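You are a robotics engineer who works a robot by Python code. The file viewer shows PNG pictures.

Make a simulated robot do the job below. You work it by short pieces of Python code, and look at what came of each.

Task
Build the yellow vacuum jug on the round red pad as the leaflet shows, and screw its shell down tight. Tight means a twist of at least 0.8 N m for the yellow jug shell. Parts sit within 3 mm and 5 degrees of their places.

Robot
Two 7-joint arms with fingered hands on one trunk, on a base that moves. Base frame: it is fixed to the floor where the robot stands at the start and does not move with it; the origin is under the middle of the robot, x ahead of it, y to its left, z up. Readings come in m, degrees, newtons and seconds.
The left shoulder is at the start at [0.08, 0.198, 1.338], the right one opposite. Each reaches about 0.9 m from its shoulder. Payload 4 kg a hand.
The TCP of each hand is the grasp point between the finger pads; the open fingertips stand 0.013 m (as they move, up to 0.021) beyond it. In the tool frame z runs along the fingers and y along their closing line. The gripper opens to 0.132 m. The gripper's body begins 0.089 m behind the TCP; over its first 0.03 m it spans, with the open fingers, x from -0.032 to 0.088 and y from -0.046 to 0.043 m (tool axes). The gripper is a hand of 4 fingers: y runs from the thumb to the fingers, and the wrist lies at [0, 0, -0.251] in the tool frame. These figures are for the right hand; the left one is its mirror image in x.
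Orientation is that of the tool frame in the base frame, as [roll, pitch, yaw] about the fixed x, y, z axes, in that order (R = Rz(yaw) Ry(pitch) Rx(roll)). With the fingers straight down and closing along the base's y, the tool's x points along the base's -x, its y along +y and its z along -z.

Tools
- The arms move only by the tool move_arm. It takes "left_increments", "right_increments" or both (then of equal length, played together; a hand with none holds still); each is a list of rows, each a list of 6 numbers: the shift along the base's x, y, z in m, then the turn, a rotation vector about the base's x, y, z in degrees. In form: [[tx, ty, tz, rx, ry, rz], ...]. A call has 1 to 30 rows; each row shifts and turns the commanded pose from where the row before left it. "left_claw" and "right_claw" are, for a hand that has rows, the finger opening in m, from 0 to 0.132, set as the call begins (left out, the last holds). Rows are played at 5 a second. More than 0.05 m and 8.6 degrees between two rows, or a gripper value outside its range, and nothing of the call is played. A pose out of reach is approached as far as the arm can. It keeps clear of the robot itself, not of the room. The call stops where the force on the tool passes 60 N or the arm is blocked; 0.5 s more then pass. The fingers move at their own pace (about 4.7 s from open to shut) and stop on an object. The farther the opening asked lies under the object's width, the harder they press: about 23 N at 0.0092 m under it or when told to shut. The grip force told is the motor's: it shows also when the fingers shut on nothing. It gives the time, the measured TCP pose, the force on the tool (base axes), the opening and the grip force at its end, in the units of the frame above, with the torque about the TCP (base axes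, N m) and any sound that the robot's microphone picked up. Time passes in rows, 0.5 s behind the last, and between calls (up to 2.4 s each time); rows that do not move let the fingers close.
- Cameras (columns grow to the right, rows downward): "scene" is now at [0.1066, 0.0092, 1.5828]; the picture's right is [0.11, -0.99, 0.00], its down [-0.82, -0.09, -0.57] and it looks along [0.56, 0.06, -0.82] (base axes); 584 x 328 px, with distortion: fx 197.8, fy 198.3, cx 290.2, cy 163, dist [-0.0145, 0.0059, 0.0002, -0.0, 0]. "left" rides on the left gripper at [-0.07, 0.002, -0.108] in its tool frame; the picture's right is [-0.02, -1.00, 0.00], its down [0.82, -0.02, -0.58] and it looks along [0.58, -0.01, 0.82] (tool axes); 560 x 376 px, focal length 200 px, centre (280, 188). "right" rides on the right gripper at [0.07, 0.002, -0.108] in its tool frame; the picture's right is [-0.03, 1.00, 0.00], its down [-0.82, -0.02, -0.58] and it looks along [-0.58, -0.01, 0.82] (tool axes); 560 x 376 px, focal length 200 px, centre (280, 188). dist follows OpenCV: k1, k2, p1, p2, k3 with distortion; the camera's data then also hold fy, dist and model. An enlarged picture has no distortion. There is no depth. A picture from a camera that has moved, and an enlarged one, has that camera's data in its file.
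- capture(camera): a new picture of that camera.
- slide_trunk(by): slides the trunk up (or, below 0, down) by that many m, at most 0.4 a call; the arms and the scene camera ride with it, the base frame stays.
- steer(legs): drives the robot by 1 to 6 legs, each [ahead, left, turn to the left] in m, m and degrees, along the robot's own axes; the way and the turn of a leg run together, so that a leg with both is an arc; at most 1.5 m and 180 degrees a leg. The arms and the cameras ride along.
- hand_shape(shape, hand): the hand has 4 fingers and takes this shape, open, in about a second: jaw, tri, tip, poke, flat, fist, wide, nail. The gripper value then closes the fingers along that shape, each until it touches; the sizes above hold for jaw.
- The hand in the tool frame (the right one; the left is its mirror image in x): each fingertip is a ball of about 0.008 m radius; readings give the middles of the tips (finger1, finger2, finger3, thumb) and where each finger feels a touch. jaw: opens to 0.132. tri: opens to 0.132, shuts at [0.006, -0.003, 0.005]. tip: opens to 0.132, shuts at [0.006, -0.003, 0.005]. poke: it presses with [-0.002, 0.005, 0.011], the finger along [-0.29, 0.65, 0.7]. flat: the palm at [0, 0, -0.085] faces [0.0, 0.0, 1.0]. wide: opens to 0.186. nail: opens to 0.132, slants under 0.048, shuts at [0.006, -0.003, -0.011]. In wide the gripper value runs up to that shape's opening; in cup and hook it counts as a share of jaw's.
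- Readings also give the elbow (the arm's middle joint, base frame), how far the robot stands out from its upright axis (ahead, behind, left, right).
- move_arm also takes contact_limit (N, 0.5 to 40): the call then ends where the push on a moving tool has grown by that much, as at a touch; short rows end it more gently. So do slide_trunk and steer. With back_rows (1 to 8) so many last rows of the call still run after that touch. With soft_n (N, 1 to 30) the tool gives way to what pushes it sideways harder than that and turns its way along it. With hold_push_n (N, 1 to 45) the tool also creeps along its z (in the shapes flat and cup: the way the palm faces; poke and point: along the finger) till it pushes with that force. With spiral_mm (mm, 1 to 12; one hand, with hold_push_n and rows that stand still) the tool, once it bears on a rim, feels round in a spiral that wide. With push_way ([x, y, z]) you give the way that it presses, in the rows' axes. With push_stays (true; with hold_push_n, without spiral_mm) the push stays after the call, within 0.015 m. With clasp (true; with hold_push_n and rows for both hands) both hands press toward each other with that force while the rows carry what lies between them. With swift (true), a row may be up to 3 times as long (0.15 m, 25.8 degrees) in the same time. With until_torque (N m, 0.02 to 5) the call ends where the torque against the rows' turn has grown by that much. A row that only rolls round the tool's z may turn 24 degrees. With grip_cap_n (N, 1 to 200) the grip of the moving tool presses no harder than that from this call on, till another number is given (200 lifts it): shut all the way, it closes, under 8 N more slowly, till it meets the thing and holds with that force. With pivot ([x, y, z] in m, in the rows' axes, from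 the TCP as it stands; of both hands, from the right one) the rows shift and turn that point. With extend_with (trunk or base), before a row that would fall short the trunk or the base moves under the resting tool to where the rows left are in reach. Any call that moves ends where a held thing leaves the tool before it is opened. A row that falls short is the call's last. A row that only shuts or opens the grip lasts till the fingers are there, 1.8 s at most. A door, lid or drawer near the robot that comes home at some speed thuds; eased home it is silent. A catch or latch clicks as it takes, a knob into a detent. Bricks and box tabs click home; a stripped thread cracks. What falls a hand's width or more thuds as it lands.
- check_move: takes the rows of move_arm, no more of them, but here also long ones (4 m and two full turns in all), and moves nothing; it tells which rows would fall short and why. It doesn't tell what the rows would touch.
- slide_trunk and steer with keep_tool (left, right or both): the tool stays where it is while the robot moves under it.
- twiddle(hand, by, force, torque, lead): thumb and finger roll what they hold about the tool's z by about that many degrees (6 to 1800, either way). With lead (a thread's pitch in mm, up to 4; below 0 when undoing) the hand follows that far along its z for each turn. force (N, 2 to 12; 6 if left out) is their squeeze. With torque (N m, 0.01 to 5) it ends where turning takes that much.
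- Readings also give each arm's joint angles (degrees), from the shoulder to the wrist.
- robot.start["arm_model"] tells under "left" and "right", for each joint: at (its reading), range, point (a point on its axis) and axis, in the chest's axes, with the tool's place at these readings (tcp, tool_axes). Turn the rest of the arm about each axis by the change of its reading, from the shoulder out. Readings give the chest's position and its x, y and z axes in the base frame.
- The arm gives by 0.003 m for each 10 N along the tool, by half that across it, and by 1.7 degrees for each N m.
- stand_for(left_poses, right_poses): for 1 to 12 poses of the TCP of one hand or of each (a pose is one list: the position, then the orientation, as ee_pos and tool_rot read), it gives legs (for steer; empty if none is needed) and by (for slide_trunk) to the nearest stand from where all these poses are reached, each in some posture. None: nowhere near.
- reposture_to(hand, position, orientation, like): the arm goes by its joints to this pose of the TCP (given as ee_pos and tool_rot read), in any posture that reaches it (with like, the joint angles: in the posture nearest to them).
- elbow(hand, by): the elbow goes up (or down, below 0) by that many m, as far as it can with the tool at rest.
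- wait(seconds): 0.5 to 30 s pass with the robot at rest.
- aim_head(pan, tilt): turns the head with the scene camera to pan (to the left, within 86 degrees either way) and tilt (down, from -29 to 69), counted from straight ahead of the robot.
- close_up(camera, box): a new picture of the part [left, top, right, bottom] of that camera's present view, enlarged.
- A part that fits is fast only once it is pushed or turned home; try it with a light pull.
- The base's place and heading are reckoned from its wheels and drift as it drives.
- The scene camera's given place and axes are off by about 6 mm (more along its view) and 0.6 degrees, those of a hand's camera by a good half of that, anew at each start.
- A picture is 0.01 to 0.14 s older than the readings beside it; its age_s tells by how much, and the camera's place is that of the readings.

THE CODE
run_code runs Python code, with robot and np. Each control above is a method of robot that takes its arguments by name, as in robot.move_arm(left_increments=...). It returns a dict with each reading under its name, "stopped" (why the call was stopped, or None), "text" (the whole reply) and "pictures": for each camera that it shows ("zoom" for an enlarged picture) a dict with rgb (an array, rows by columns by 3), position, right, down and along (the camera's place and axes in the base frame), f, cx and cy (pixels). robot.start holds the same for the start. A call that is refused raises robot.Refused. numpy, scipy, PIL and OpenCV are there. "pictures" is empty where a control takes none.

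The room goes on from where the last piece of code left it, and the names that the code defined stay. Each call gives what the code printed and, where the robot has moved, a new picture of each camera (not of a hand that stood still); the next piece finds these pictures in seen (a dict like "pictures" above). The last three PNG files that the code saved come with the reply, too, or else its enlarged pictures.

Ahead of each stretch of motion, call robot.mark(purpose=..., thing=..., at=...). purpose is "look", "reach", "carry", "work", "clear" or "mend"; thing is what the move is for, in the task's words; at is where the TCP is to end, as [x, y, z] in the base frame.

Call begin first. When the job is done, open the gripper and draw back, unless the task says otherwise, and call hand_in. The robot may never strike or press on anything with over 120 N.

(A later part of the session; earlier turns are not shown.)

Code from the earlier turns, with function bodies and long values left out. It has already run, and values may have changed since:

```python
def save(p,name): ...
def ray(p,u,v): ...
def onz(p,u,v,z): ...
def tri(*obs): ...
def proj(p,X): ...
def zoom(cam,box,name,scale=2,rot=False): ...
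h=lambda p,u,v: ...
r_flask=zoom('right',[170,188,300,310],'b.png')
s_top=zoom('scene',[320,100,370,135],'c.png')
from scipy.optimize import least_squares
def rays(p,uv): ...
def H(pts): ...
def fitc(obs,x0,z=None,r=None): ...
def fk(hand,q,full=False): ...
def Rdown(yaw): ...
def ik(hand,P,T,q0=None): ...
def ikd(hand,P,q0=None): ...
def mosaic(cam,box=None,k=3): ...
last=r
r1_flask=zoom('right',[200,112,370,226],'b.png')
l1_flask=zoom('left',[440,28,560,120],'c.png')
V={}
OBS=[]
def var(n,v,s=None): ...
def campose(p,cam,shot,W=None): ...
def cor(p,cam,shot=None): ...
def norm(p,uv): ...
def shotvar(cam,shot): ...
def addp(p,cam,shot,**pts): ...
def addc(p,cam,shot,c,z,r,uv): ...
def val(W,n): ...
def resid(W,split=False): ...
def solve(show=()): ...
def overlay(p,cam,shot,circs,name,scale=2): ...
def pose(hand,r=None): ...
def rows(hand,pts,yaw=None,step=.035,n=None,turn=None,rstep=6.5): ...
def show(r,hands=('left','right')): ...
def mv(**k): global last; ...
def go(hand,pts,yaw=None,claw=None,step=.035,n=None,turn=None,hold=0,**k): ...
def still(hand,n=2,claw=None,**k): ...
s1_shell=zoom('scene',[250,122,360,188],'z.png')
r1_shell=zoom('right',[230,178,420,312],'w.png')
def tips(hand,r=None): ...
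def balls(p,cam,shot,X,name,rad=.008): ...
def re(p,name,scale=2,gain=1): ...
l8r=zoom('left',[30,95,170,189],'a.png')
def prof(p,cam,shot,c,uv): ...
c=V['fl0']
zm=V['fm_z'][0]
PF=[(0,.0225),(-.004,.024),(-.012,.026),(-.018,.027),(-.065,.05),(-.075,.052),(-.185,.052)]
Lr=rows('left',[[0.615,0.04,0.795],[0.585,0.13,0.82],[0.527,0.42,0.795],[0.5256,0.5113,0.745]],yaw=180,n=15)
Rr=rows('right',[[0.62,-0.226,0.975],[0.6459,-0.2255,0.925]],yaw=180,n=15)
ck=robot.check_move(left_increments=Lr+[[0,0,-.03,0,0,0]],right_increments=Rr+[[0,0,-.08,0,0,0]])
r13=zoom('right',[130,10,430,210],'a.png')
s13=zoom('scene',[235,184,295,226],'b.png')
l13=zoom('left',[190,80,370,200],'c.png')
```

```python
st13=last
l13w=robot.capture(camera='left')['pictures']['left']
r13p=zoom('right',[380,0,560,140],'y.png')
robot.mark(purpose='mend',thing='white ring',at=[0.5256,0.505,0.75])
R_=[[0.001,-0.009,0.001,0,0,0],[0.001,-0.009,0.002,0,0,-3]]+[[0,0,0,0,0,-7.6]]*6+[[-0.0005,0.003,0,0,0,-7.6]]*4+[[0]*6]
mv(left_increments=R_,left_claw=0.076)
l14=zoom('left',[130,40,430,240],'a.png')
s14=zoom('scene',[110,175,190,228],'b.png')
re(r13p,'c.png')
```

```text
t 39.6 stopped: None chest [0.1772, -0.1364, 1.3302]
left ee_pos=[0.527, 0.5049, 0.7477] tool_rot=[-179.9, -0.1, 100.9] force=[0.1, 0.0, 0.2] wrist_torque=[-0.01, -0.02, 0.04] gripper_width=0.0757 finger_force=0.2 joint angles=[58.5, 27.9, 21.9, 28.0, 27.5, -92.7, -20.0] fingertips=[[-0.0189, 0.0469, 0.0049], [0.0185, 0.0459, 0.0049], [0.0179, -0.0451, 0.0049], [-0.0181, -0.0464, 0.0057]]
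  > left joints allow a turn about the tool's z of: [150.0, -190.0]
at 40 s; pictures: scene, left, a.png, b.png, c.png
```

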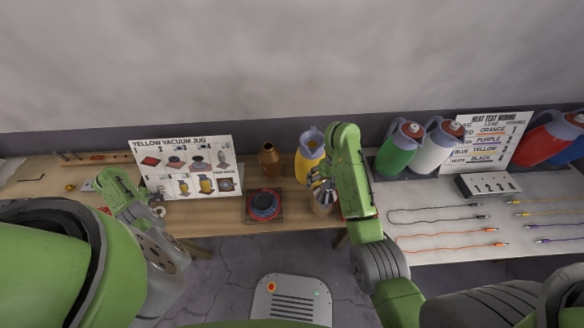

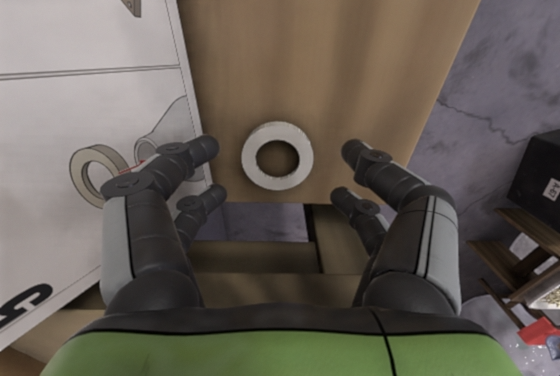

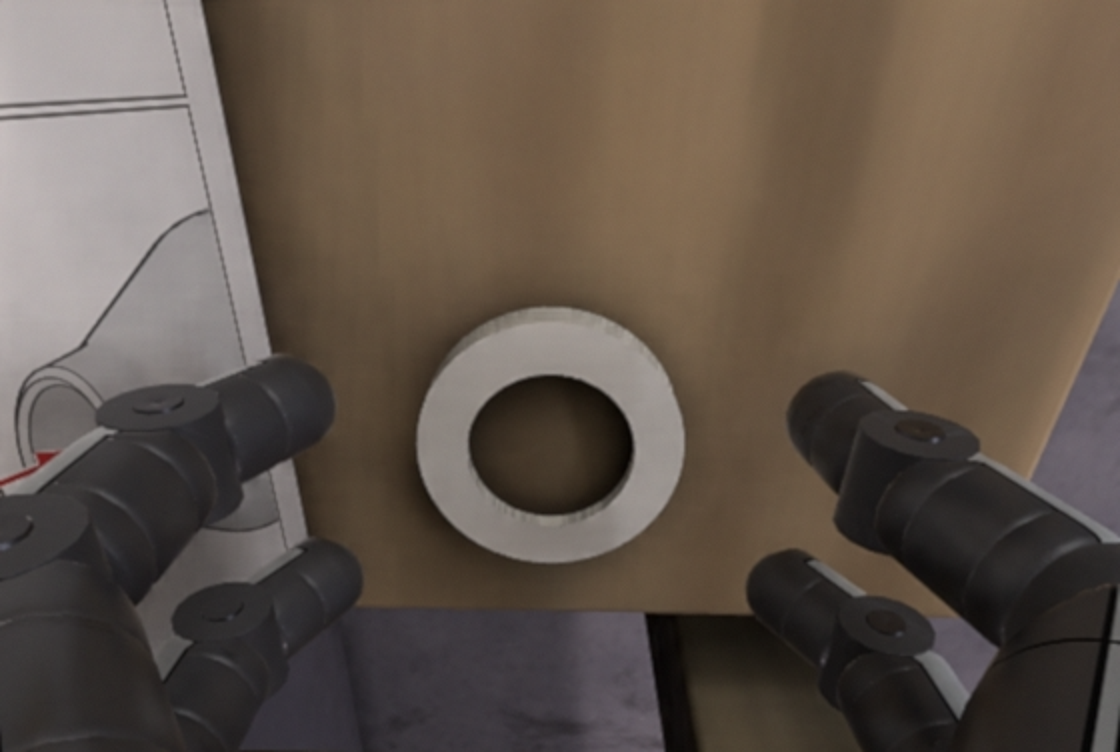

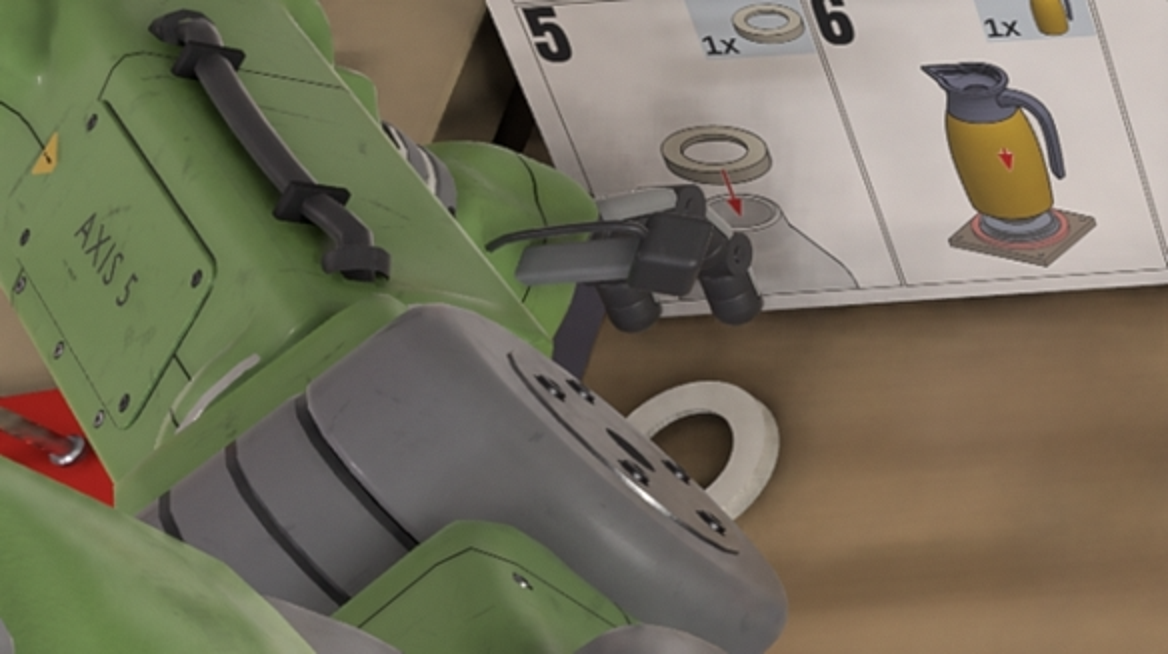

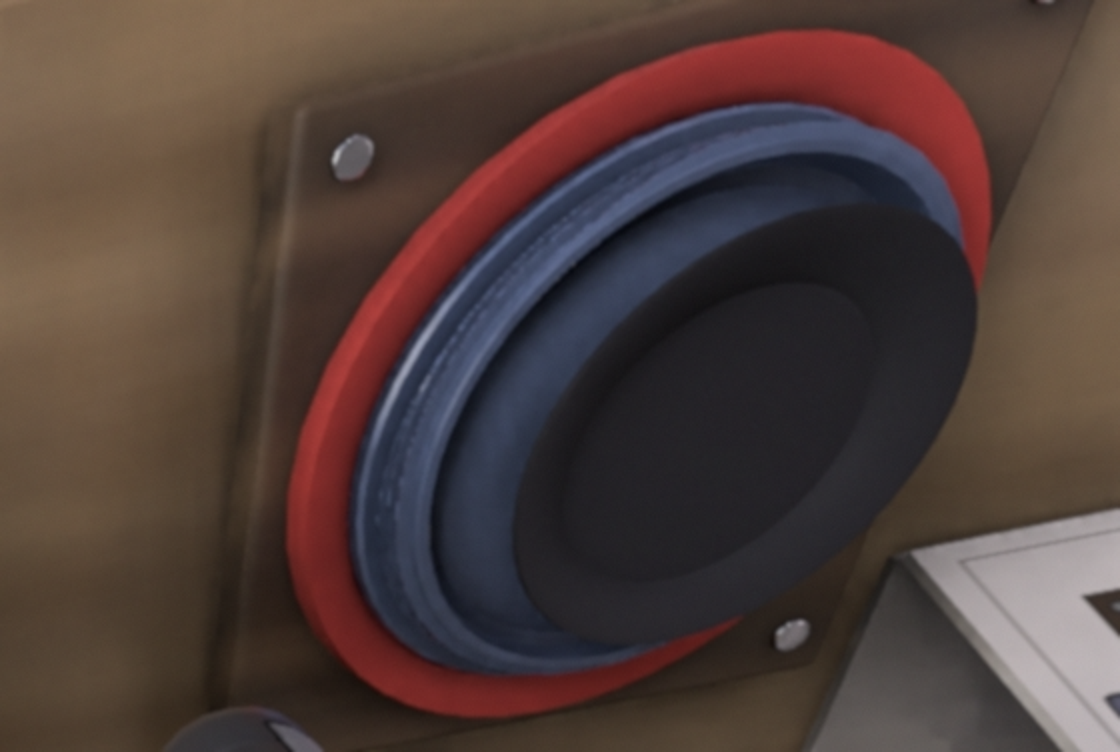

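```python
st14=last
addp(s13,'scene',13,FR=(796,82),NR=(816,540),FL=(327,114),NL=(303,577))
addp(r13p,'right',13,NR=(353,157),FR=(792,635))
var('cu',[.618,.035],1);var('dzc',.043,.02)
addc(s13,'scene',13,'cu','cu_z+dzc','cu_r',[(386,270),(410,190),(470,137),(553,115),(640,137),(690,195),(703,260),(678,340),(615,395),(535,414),(450,392),(400,335)])
addc(s13,'scene',13,'cu','cf_z+dzc','cf_r',[(438,275),(470,202),(553,168),(630,200),(656,265),(622,342),(540,373),(465,342)])
addc(r13p,'right',13,'cu','cu_z+dzc','cu_r',[(513,530),(560,395),(680,272),(770,222),(870,205),(945,232),(978,315),(935,445),(830,557),(740,617),(630,644),(545,612)])
addc(l13,'left',13,'ring0','rh_z','ro_r',[(281,440),(320,320),(410,245),(520,222),(630,248),(720,325),(759,445),(720,565),(630,637),(520,661),(410,636),(320,560)])
addc(l13,'left',13,'ring0','rh_z','rh_r',[(369,455),(410,362),(520,319),(630,364),(671,457),(628,552),(520,593),(412,551)])
addc(l13,'left',13,'ring0','rb_z','rb_r',[(400,230),(460,206),(520,199),(590,209),(660,245)])
addc(l14,'left',14,'ring0','rh_z','ro_r',[(416,441),(455,357),(550,321),(646,357),(685,441),(646,528),(550,564),(455,528)])
addc(l14,'left',14,'ring0','rh_z','rh_r',[(467,450),(492,397),(550,375),(610,398),(634,451),(610,504),(550,527),(491,504)])
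addc(l8r,'left',8,'ring0','rh_z','ro_r',[(211,280),(240,195),(310,150),(400,137),(540,167),(680,250),(790,360),(240,395),(340,535),(470,627),(590,668)])
addc(l8r,'left',8,'ring0','rh_z','rh_r',[(343,345),(375,280),(460,256),(580,288),(700,378),(758,500),(390,470),(510,567),(650,599)])
addc(l8r,'left',8,'ring0','rb_z','rb_r',[(480,111),(590,130),(700,183),(810,272),(890,375)])
var('rl_z',.7047,.02)
addc(l8r,'left',8,'ring0','rl_z','rh_r',[(378,330),(415,437),(530,541),(670,581)])
addc(l13,'left',13,'ring0','rl_z','rh_r',[(420,540),(520,578),(610,550)])
addc(r13,'right',13,'fl0','fm_z','fm_r',[(420,585),(450,655),(545,694),(640,655),(671,585)])
addc(r1_flask,'right',1,'fl0','fm_z','fm_r',[(420,645),(460,702),(545,727),(630,703),(672,640)])
solve(['cam_left','cam_right','pad','base','cu','dzc','cf_z','cu_z','ring0','rh_z','rl_z','rb_z','rb_r','ro_r','fl0','fm_z','fm_r','bf_z'])
r14=zoom('right',[130,10,430,210],'a.png')
s14p=zoom('scene',[235,184,295,226],'b.png')
c=V['fl0'];zm=V['fm_z'][0]
PF=[(0,.0235),(-.018,.027),(-.066,.051),(-.185,.0515)]
overlay(r14,'right',14,[(c[0],c[1],zm+a,b) for a,b in PF],'a.png')
overlay(s14p,'scene',14,[('pad','pad_z','pad_r'),('cu','cu_z+dzc','cu_r')],'b.png')
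```

```text
rms 8.766341030301858
  big ('right', 0, ('pad', 'pad_z', 'pad_r')) [ 2.6 -3.3 -2.   1.8  3.9  0.5  0.3]
  big ('right', 1, ('base0', 'bb_z', 'bb_r')) [0.2 1.6 1.6 7.1 5.8 1.7]
  big ('right', 1, ('base0', 'bt_z', 'bt_r')) [-2.8 -1.4  0.5  3.8  2.2  0.2 -0.2 -1.5]
  big ('right', 0, ('cu0', 'cf_z', 'cf_r')) [ 3.8 -0.3  2.2  1.6 -0.2  2.1]
  big ('right', 4, ('base4', 'bu_z+dz4', 'bu_r')) [ 1.1  3.8  3.4  1.1 -0.1  1.5]
  big ('right', 13, 'FR') [-286.3   54.9]
cam_left [ 0.0007  0.0002 -0.0015  0.0038  0.0035 -0.0007] +- [0.0003 0.0008 0.0011 0.0015 0.0011 0.0011]
cam_right [ 0.0024  0.0014 -0.0044 -0.0041 -0.0045 -0.0013] +- [0.0005 0.0008 0.0016 0.002  0.0017 0.0013]
pad [0.6196 0.035 ] +- [0.0004 0.0003]
base [0.6195 0.0346] +- [0.0005 0.0003]
cu [0.6193 0.0344] +- [0.0005 0.0005]
dzc [0.0436] +- [0.0008]
cf_z [0.7094] +- [0.0012]
cu_z [0.7158] +- [0.0012]
ring0 [0.5268 0.5113] +- [0.0004 0.0004]
rh_z [0.7083] +- [0.0013]
rl_z [0.7041] +- [0.0013]
rb_z [0.6981] +- [0.0013]
rb_r [0.0297] +- [0.0002]
ro_r [0.0299] +- [0.0001]
fl0 [ 0.6467 -0.2259] +- [0.001  0.0005]
fm_z [0.9118] +- [0.0015]
fm_r [0.0243] +- [0.0002]
bf_z [0.702] +- [0.0012]
at 40 s; pictures: a.png, b.png
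```

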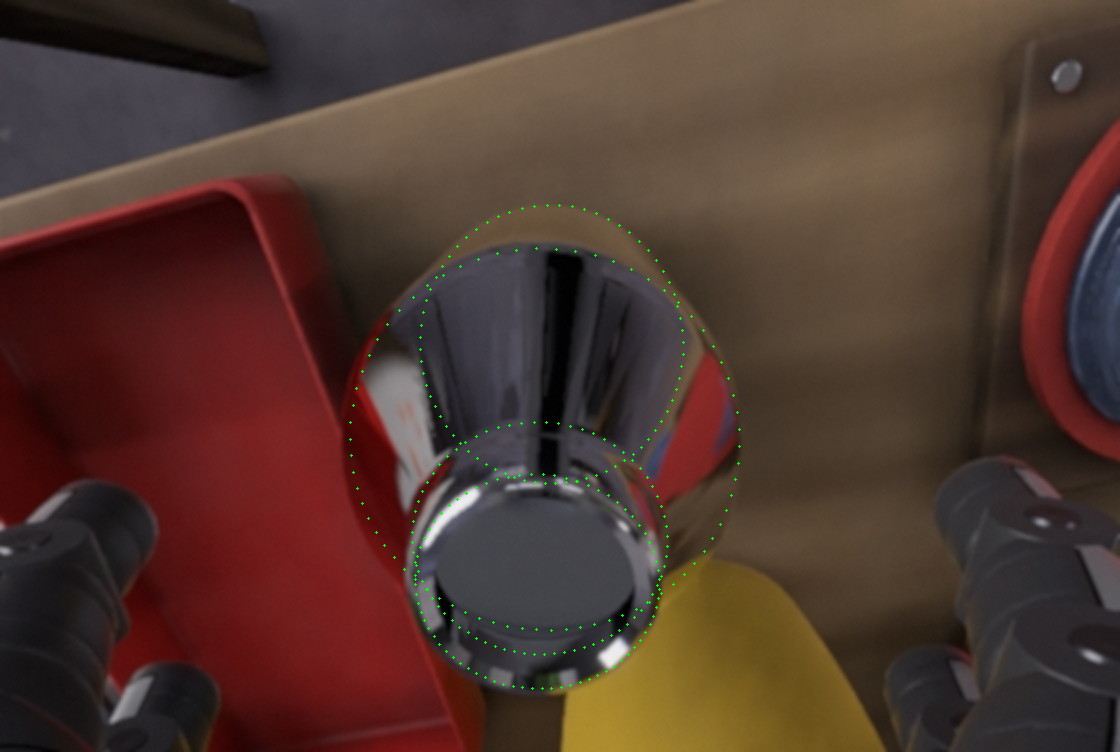

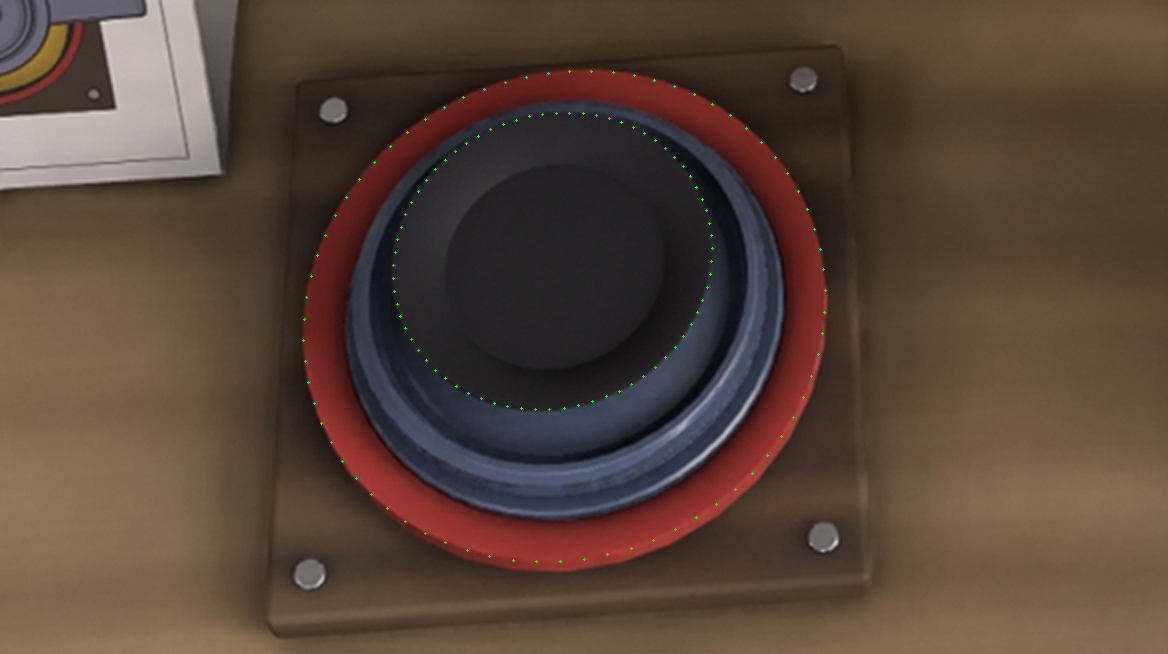

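```python
for i,ob in enumerate(OBS):
    if ob[2:5]==('right',13,'FR'): OBS[i]=ob[:4]+('FL',)+ob[5:]
OBS[:]=[ob for ob in OBS if ob[2:5] not in [('right',1,('base0','bb_z','bb_r')),('right',0,('pad','pad_z','pad_r')),('right',0,('cu0','cf_z','cf_r')),('right',4,('base4','bu_z+dz4','bu_r')),('right',1,('base0','bt_z','bt_r'))]]
solve(['cam_right','pad','base','cu','dzc','cf_z','ring0','rh_z','rb_z','fl0','fm_z'])
print(last['right_ee_pos'])
robot.mark(purpose='reach',thing='silver flask',at=[*V['fl0'],0.841])
go('right',[[*V['fl0'],0.90],[*V['fl0'],0.841]],yaw=180,n=6)
if np.linalg.norm(last['right_force'])<4 and not last['stopped']:
    still('right',3,claw=0.075,grip_cap_n=18)
r15=zoom('right',[80,0,480,268],'a.png')
s15=zoom('scene',[290,170,360,222],'b.png')
```

```text
rms 0.7913854391836124
cam_right [ 0.0023  0.0012 -0.0032 -0.0044 -0.0042 -0.0009] +- [0.0005 0.0008 0.0014 0.002  0.0017 0.0013]
pad [0.6195 0.0351] +- [0.0004 0.0003]
base [0.6195 0.0347] +- [0.0004 0.0003]
cu [0.619  0.0344] +- [0.0005 0.0005]
dzc [0.0436] +- [0.0007]
cf_z [0.7098] +- [0.0012]
ring0 [0.5268 0.5113] +- [0.0004 0.0004]
rh_z [0.7088] +- [0.0013]
rb_z [0.6985] +- [0.0013]
fl0 [ 0.6465 -0.226 ] +- [0.001  0.0005]
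fm_z [0.912] +- [0.0015]
[0.6441, -0.2225, 0.9274]
t 41.8 stopped: None chest [0.1772, -0.1371, 1.3353]
right ee_pos=[0.6483, -0.2296, 0.8402] tool_rot=[-179.8, 0.1, -179.9] force=[0.4, 0.4, -0.4] wrist_torque=[0.02, 0.0, 0.02] gripper_width=0.1318 finger_force=0.0 joint angles=[-15.0, -12.7, 52.6, 61.4, 135.3, 126.3, 60.4] fingertips=[[0.0181, 0.0738, 0.0059], [-0.0174, 0.0738, 0.0047], [-0.0183, -0.0737, 0.0049], [0.0189, -0.0738, 0.0053]]
  > right joints allow a turn about the tool's z of: [120.0, -240.0]
t 43.6 stopped: None chest [0.1771, -0.1369, 1.3353]
right ee_pos=[0.6483, -0.2294, 0.8405] tool_rot=[-179.8, 0.1, -179.9] force=[0.3, 0.2, 0.5] wrist_torque=[0.05, 0.01, -0.03] gripper_width=0.0931 finger_force=17.8 joint angles=[-15.0, -12.7, 52.6, 61.4, 135.3, 126.3, 60.3] fingertips=[[0.0178, 0.0541, 0.0055], [-0.0178, 0.0526, 0.006], [-0.0182, -0.0522, 0.0054], [0.0192, -0.0555, 0.007]]
  > left_mean force: [0.05, -0.07, -0.04]
  > right_mean force: [0.14, 0.62, 0.09]
  > right_touch: [[0.016, 0.0494, 0.0063], [-0.0155, 0.0494, 0.0063], [-0.015, -0.0477, 0.0059], [0.0173, -0.0511, 0.0008]]
  > right joints allow a turn about the tool's z of: [120.0, -240.0]
at 44 s; pictures: scene, right, a.png, b.png
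```

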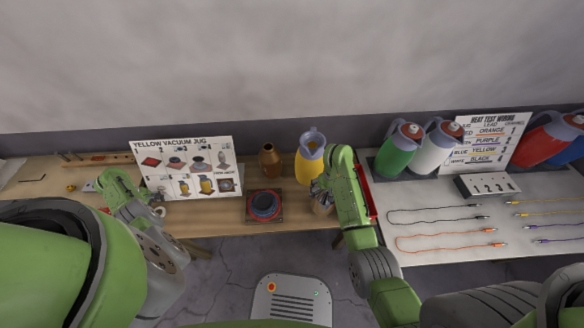

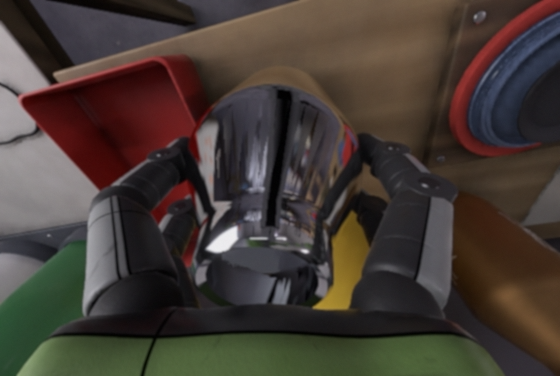

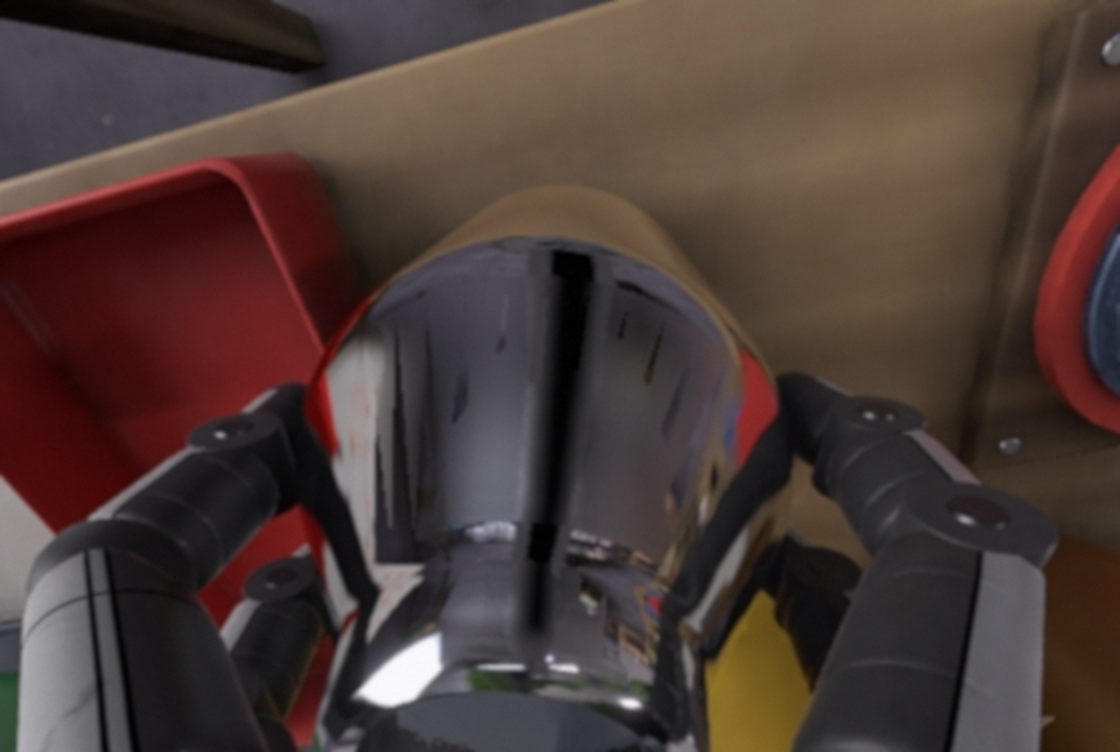

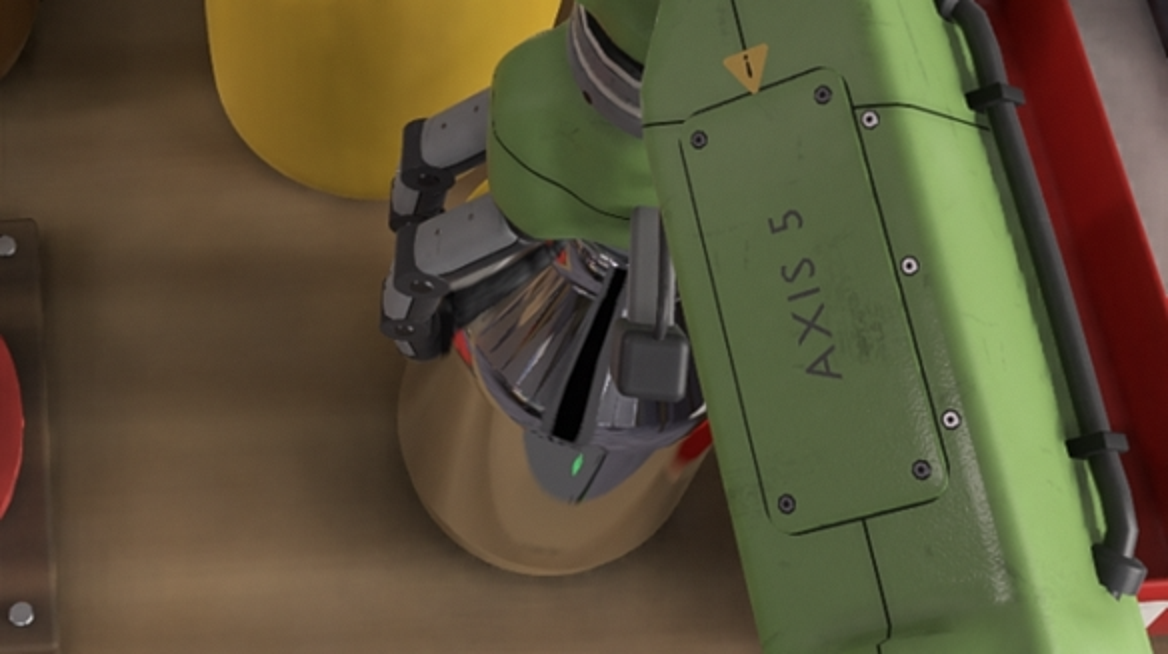

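```python
st15=last
P,_=pose('right')
overlay(r15,'right',15,[(P[0],P[1],zm+a,b) for a,b in PF],'a.png')
re(r1_shell,'b.png')
print(tri((cor(s_top,'scene',0),*H((614,519))),(cor(s1_shell,'scene',1),*H((645,358)))))
overlay(s15,'scene',15,[(P[0],P[1],zm+a,b) for a,b in PF],'c.png')
```

```text
(array([ 0.7255, -0.157 ,  0.9702]), [0.00011428597399697431, 0.00011428597399699965])
at 44 s; pictures: a.png, b.png, c.png
```

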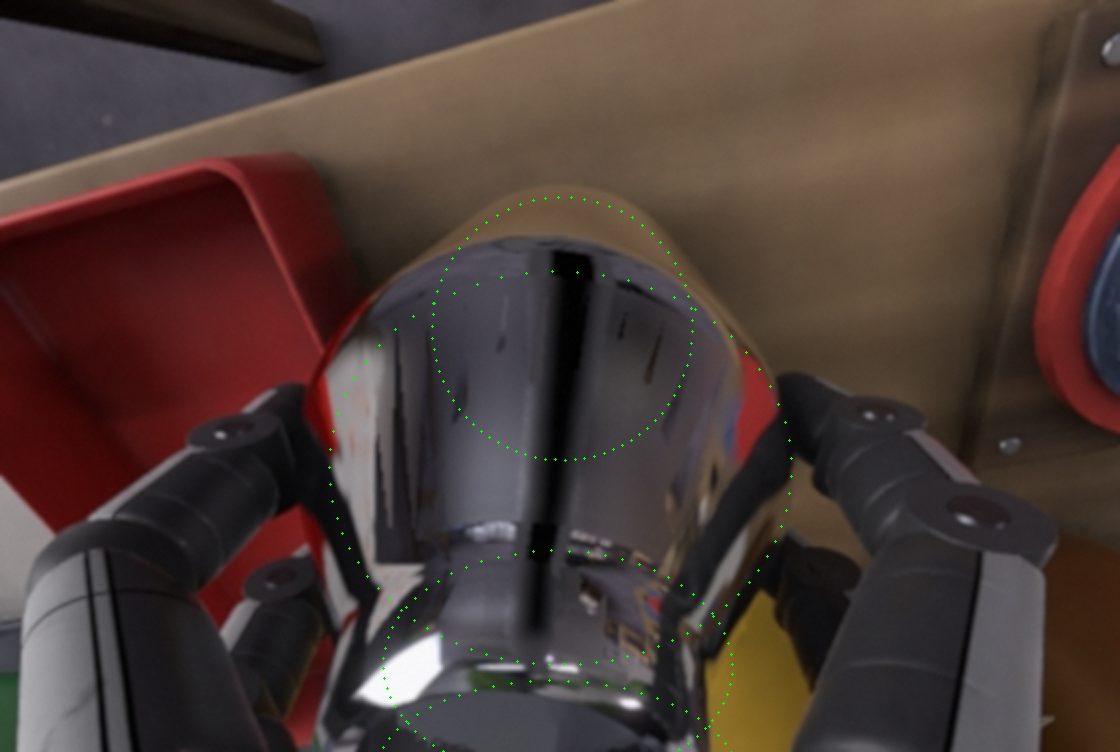

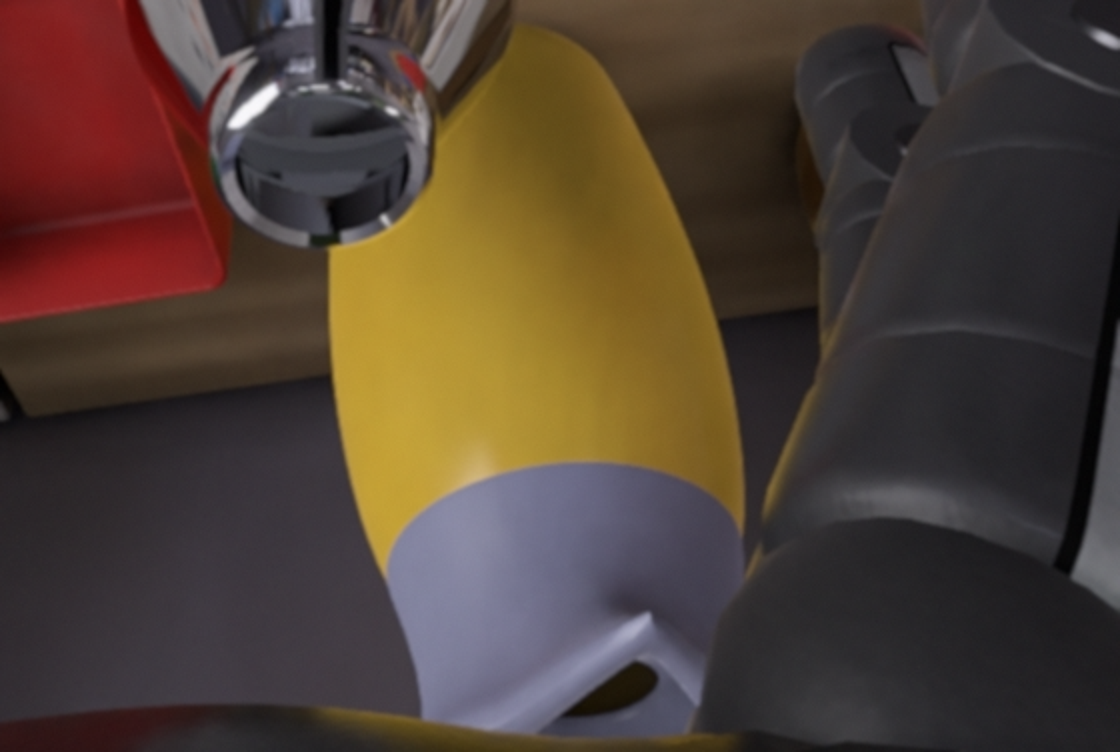

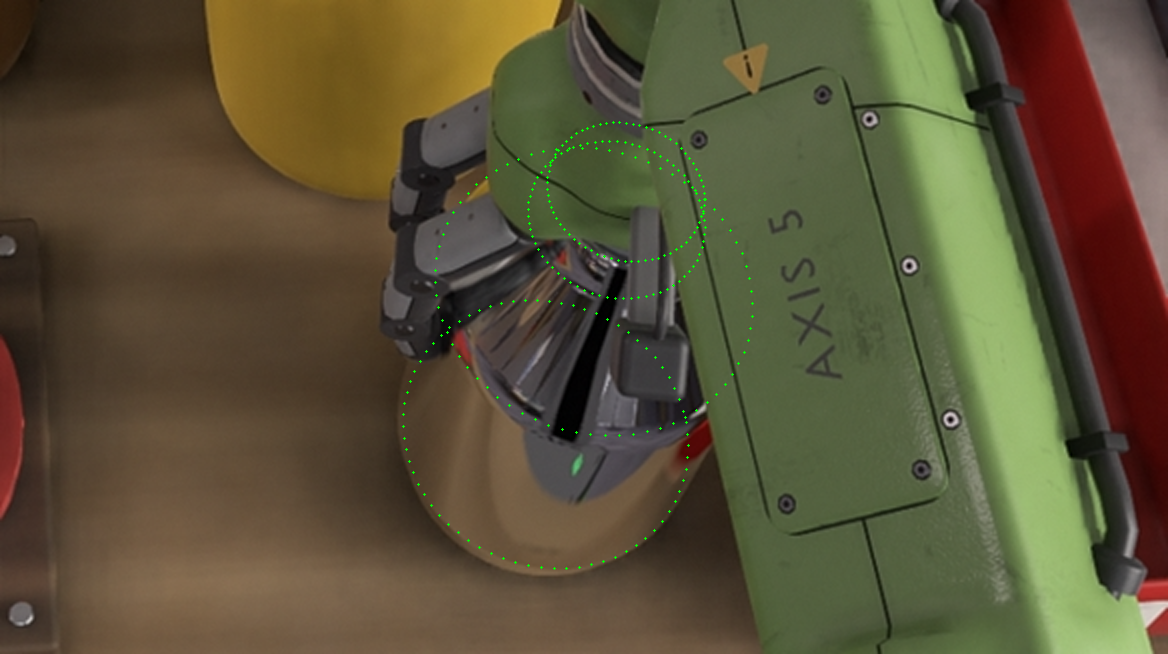

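```python
robot.mark(purpose='carry',thing='silver flask',at=[0.622,0.035,0.896])
go('right',[[0.645,-0.227,0.88],[0.628,-0.17,0.922],[0.622,-0.02,0.925],[0.622,0.035,0.912]],yaw=180,step=.025,hold=1)
r16=zoom('right',[80,0,480,330],'a.png')
s16=zoom('scene',[230,174,300,226],'b.png')
```

```text
t 46.9 stopped: None chest [0.178, -0.1357, 1.338]
right ee_pos=[0.6199, 0.0338, 0.9115] tool_rot=[179.9, 0.0, 180.0] force=[0.1, -0.1, -2.3] wrist_torque=[0.0, 0.01, 0.03] gripper_width=0.093 finger_force=18.1 joint angles=[-45.3, 17.9, 39.6, 47.6, 131.2, 132.7, 86.5] fingertips=[[0.0178, 0.0541, 0.0055], [-0.0178, 0.0526, 0.006], [-0.0182, -0.0522, 0.0054], [0.0192, -0.0555, 0.007]]
  > right_touch: [[0.016, 0.0505, 0.0062], [-0.0154, 0.0483, 0.0059], [-0.016, -0.0482, 0.0055], [0.0181, -0.0508, 0.0011]]
  > right joints allow a turn about the tool's z of: [90.0, -270.0]
at 47 s; pictures: scene, right, a.png, b.png
```

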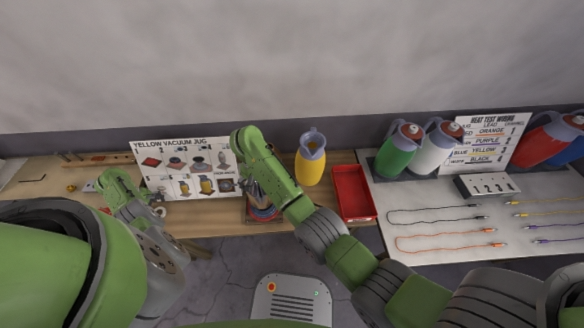

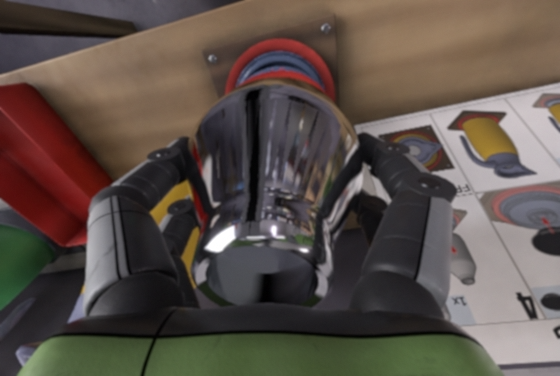

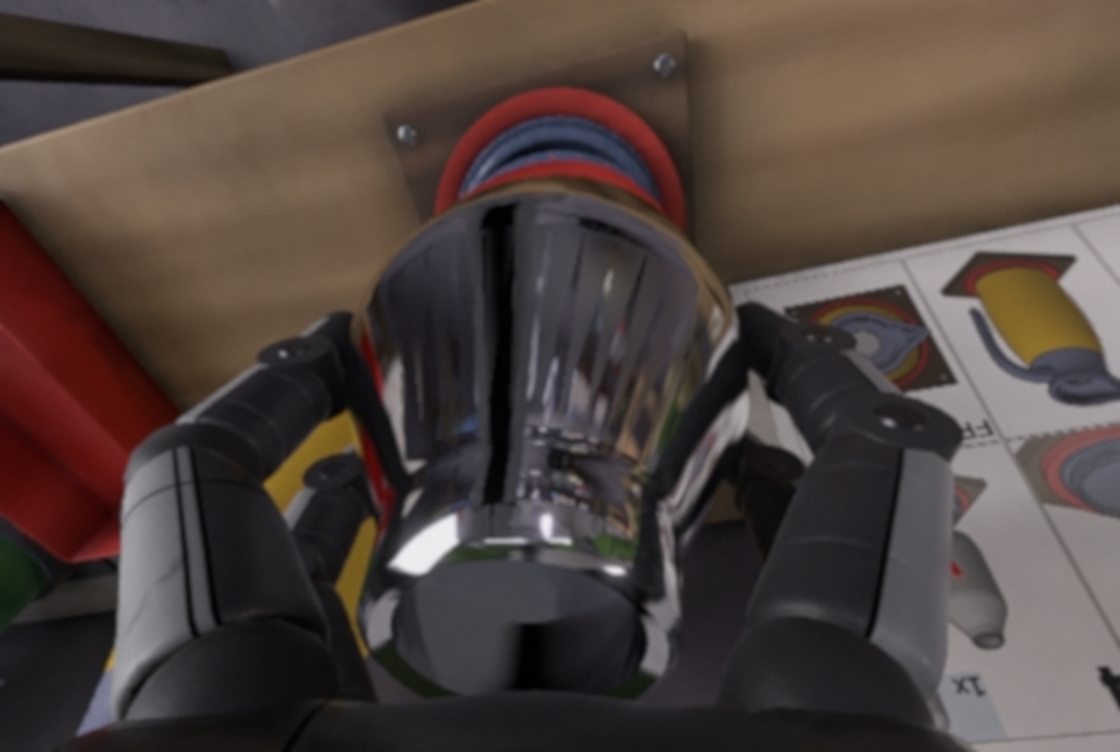

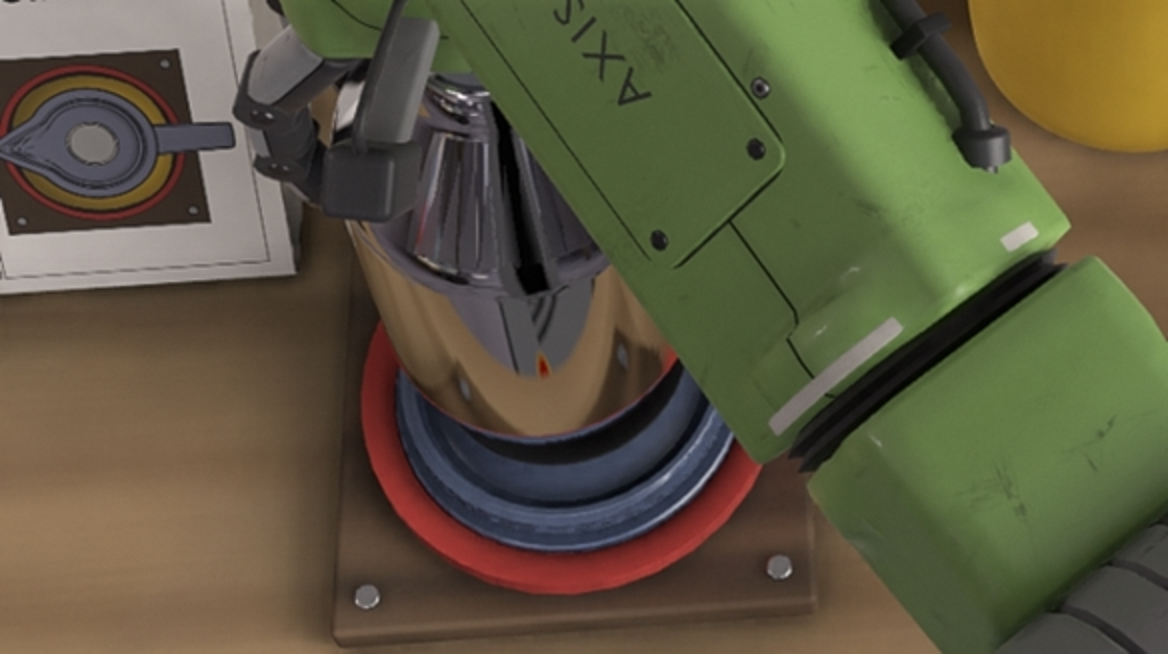

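```python
st16=last
addp(r16,'right',16,NR=(407,134),NL=(665,64));addp(s16,'scene',16,NL=(366,596),NR=(779,567))
addc(r16,'right',16,'base','bf_z+dz5','bf_r',[(460,185),(495,135),(558,115),(620,134),(657,185)])
addc(s16,'scene',16,'base','bf_z+dz5','bf_r',[(415,480),(470,531),(550,551),(650,524),(725,450)])
solve(['pad','base','cu','dzc','cf_z'])
def silres(o,d,B,ax,zs,rs):
    # rays o,d ; axis through B with direction ax ; returns signed gap of each ray to the body
    ax=ax/np.linalg.norm(ax);o=o-B
    t=(zs[None,:]-o@ax)/(d@ax)[:,None]
    X=o+d[:,None,:]*t[:,:,None]-ax*zs[None,:,None]
    return (np.linalg.norm(X,axis=2)-rs).min(1)
KZ=np.array([0,.006,.012,.02,.03,.135,.148,.196,.205,.2135])
KR0=np.array([.031,.044,.048,.0505,.0515,.0515,.051,.0275,.0258,.0243])
ZS=np.unique(np.r_[np.linspace(0,.2135,108),KZ])
up=[(cor(r14,'right',14),[(480,228),(510,211),(548,204),(585,209),(620,228),(420,283),(670,278),(345,440),(741,440),(360,365),(725,365),(405,575),(665,575)]),
(cor(r1_flask,'right',1),[(400,125),(440,85),(490,62),(545,55),(600,66),(660,105),(705,175),(362,205),(735,265),(335,310),(312,440),(772,440),(411,600),(679,600)]),
(cor(r_flask,'right',0),[(400,98),(440,60),(510,40),(580,60),(625,105),(640,170),(620,290),(598,395),(350,190),(300,305),(272,375),(290,480),(520,510),(570,452)]),
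(cor(l1_flask,'left',1),[(560,480),(590,360),(660,250),(760,160),(880,88),(600,570),(700,632),(850,672),(1000,713),(1020,45)])]
UP=[rays(p,H(uv)) for p,uv in up];B0=np.array([*V['fl0'],V['fm_z'][0]-.2135])
f=lambda k:np.concatenate([silres(o,d,B0,np.array([0,0,1.]),ZS,np.interp(ZS,KZ,k)) for o,d in UP]+[(k-KR0)*.15])
s=least_squares(f,KR0,x_scale=.001);KR=s.x;print(KR,(s.fun*1000).round(1));RS=np.interp(ZS,KZ,KR)
def fitbody(obs,B,zs,rs,zsig=.001):
    O=[rays(p,H(uv)) for p,uv in obs]
    g=lambda x:np.concatenate([silres(o,d,x[:3],np.array([x[3],x[4],1.]),zs,rs) for o,d in O]+[[(x[2]-B[2])*.0004/zsig,x[3]*.005,x[4]*.005]])
    s=least_squares(g,[*B,0,0],x_scale=.001,loss='soft_l1',f_scale=.0006);print('bottom',s.x[:3],'lean deg',np.degrees(s.x[3:]),(s.fun*1000).round(1));return s.x
pr=[(490,205),(520,191),(556,184),(590,189),(625,204),(420,258),(680,252),(370,300),(740,325),(306,410),(778,410)]
x15=fitbody([(cor(r15,'right',15),pr+[(318,735),(712,735)]),(cor(s15,'scene',15),[(398,420),(415,495),(470,553),(545,575),(620,556),(670,505),(695,460)])],np.array([.646,-.228,.6988]),ZS,RS)
def conv(pa,pb,uv):
    n=norm(pa,uv);return (np.c_[n[:,0]*pb['f']+pb['cx'],n[:,1]*pb['f']+pb['cy']]+.5)*2-.5
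x16=fitbody([(cor(r16,'right',16),np.vstack([conv(r15,r16,pr),[(360,610),(683,612),(385,670),(665,680)]])),(cor(s16,'scene',16),[(348,230),(372,300),(398,362),(440,412),(530,440),(610,421),(665,375)])],np.array([.62,.035,.7698]),ZS,RS)
print(x15[:3]-pose('right',st15)[0],x16[:3]-pose('right')[0])
```

```text
rms 0.7893669779788858
pad [0.6196 0.0351] +- [0.0004 0.0003]
base [0.6195 0.0348] +- [0.0004 0.0003]
cu [0.6191 0.0344] +- [0.0005 0.0005]
dzc [0.0436] +- [0.0007]
cf_z [0.7099] +- [0.0012]
[0.031  0.0423 0.0463 0.0493 0.0515 0.0524 0.0506 0.0257 0.0257 0.0252] [-0.7 -0.2 -0.1 -0.1 -0.8 -0.9 -0.4  1.3  0.5  0.6 -0.4  0.  -3.8  0.2
  0.6 -0.1 -0.3 -0.4 -0.7 -0.4  1.3  0.2  0.5  1.9  1.4 -0.1  0.1 -0.
  0.3  0.2 -0.7 -0.7 -0.8 -0.5 -1.6  1.5  0.1  1.9  1.6 -2.  -2.9  0.6
 -0.5  0.2  0.2  0.1  0.9  1.2  1.2  1.4 -1.1  0.  -0.3 -0.3 -0.2 -0.
  0.1 -0.1 -0.3 -0.   0.1]
bottom [ 0.6453 -0.2262  0.701 ] lean deg [-0.364  -2.3477] [ 1.5  1.1  0.8 -0.1 -1.   0.5 -0.6  0.5 -0.2  1.4 -0.1 -1.3 -0.   0.2
  0.4 -0.1 -0.5 -0.5 -0.6 -1.6  0.9 -0.  -0.2]
bottom [0.6187 0.0372 0.7711] lean deg [-0.2294 -1.9226] [ 0.5  0.3  0.4 -0.2 -0.7 -0.1  0.1 -0.   0.   1.2  0.4 -1.  -0.6  0.
 -0.2 -0.   0.7  0.1  0.1 -1.4 -0.9  0.3  0.5 -0.  -0.2]
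[-0.003   0.0032 -0.1395] [-0.0012  0.0034 -0.1404]
at 47 s; pictures: none, as the robot has not moved
```

```python
mv(right_increments=[[0.0007,0.0012,-0.004,-1,0.12,0]]*2+[[0,0,-0.003,0,0,0]]+[[0,0,-0.0015,0,0,0]]*9,contact_limit=4)
r17=zoom('right',[80,0,480,330],'a.png')
s17=zoom('scene',[230,174,300,226],'b.png')
```

```text
t 49.4 stopped: stopped in row 10 (right hand): the force on the tool changed by as much as was asked; the commanded pose now lies on the row's line, as far along as the tool got chest [0.1782, -0.1353, 1.338]
right ee_pos=[0.6232, 0.038, 0.8934] tool_rot=[-178.0, -0.1, -180.0] force=[-0.1, -0.2, -1.6] wrist_torque=[0.02, 0.0, -0.01] gripper_width=0.0933 finger_force=17.6 joint angles=[-46.0, 21.4, 35.1, 45.3, 132.1, 129.3, 89.1] fingertips=[[0.0178, 0.0541, 0.0055], [-0.0178, 0.0526, 0.006], [-0.0182, -0.0522, 0.0054], [0.0178, -0.0563, 0.0061]]
  > right_touch: [[0.0158, 0.0507, 0.0065], [-0.0157, 0.0486, 0.0055], [-0.0159, -0.0485, 0.0068], [0.0178, -0.0515, 0.0008]]
  > right joints allow a turn about the tool's z of: [90.0, -270.0]
  > stopped in row 10 (right hand): the force on the tool changed by as much as was asked; the commanded pose now lies on the row's line, as far along as the tool got
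at 49 s; pictures: scene, right, a.png, b.png
```

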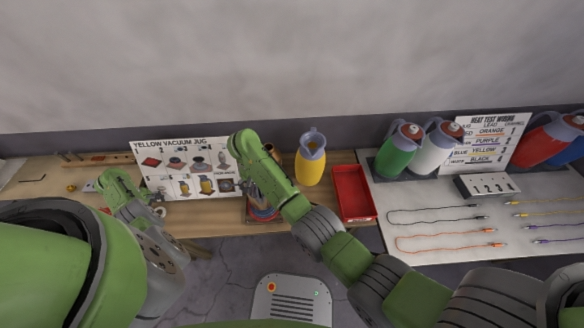

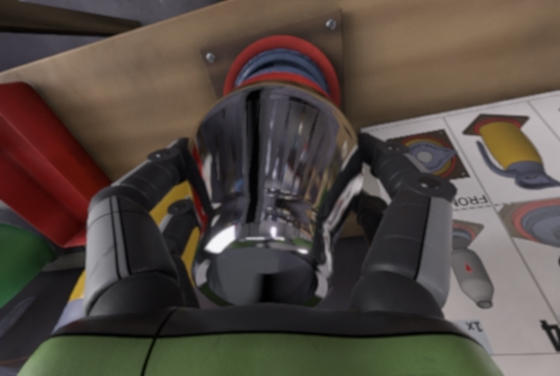

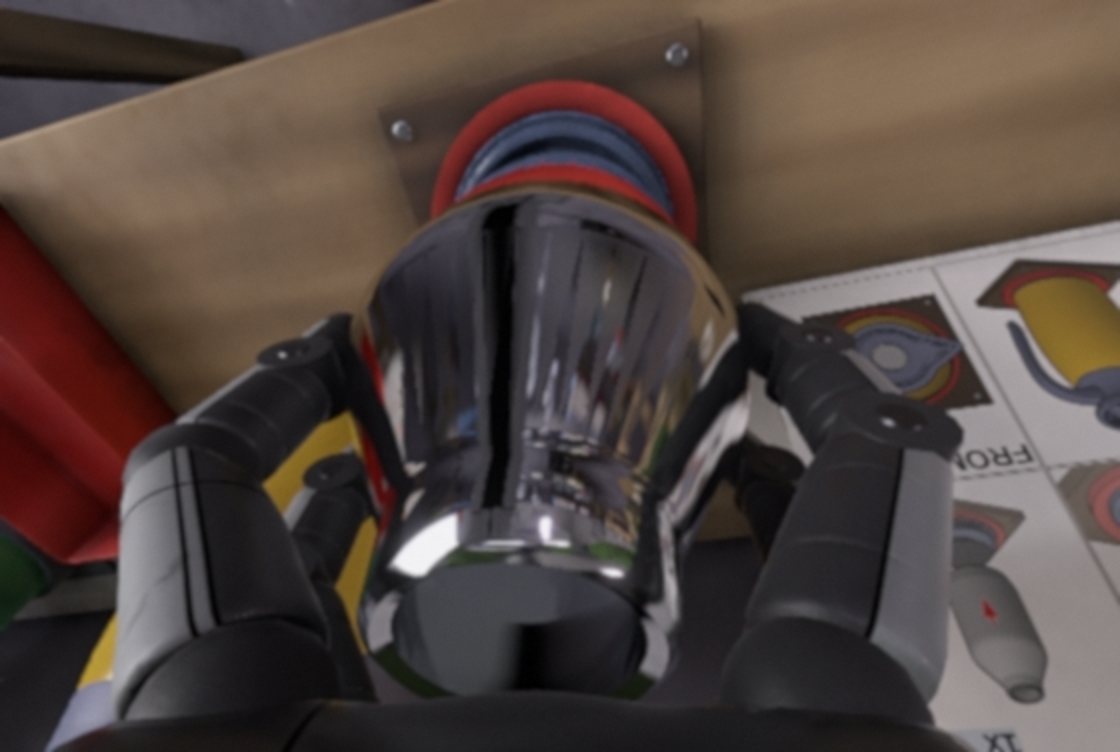

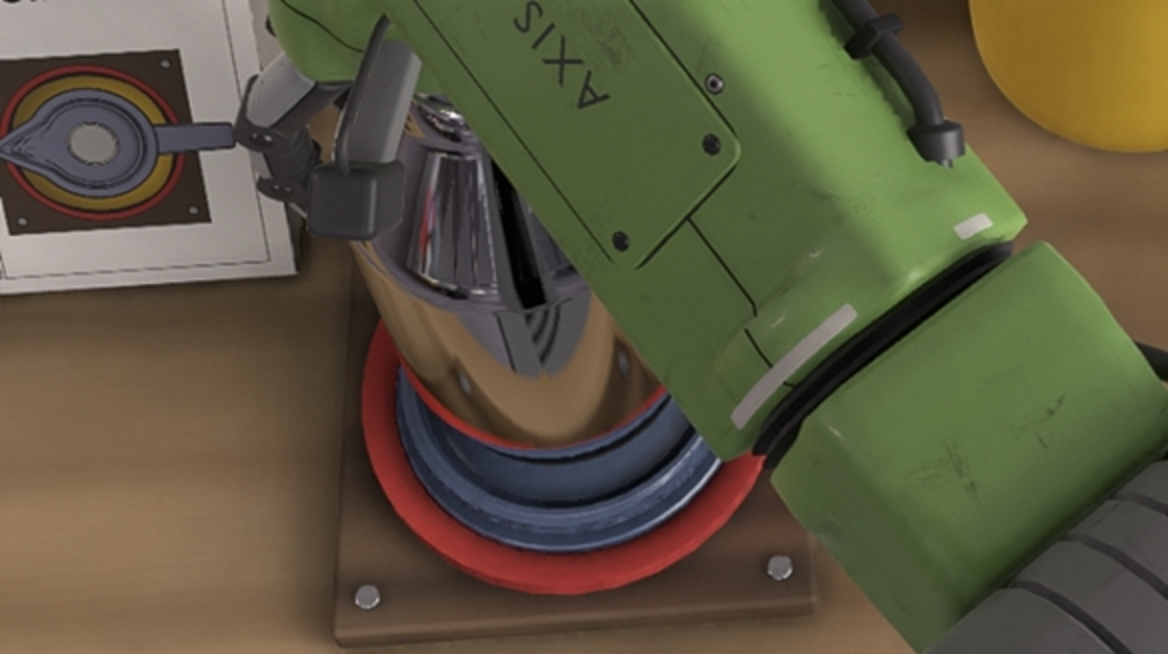

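```python
st17=last
addp(r17,'right',17,NR=(401,130),NL=(677,54));addp(s17,'scene',17,NL=(367,597),NR=(779,567))
solve(['pad','base','cu'])
r17z=zoom('right',[180,20,380,154],'a.png')
pr17=conv(r15,r16,pr);pr17[:5,1]+=3
x17=fitbody([(cor(r17,'right',17),np.vstack([pr17,[(360,610),(683,612),(385,670),(665,680)]])),(cor(s17,'scene',17),[(352,250),(375,308),(402,372),(450,427),(540,457),(620,436),(665,400)])],np.array([.62,.035,.7535]),ZS,RS)
```

```text
rms 0.7830710196676699
pad [0.6196 0.0351] +- [0.0004 0.0003]
base [0.6195 0.0348] +- [0.0004 0.0003]
cu [0.6191 0.0344] +- [0.0005 0.0005]
bottom [0.6215 0.0369 0.7534] lean deg [-0.3285 -0.0181] [-0.2 -0.5 -0.5 -1.1 -1.5 -0.1  0.1  0.  -0.   1.2  0.4 -1.1 -0.7  0.2
  0.   0.1  1.1  1.8  0.7  0.3  0.4  1.1 -0.  -0.  -0. ]
at 49 s; pictures: a.png
```

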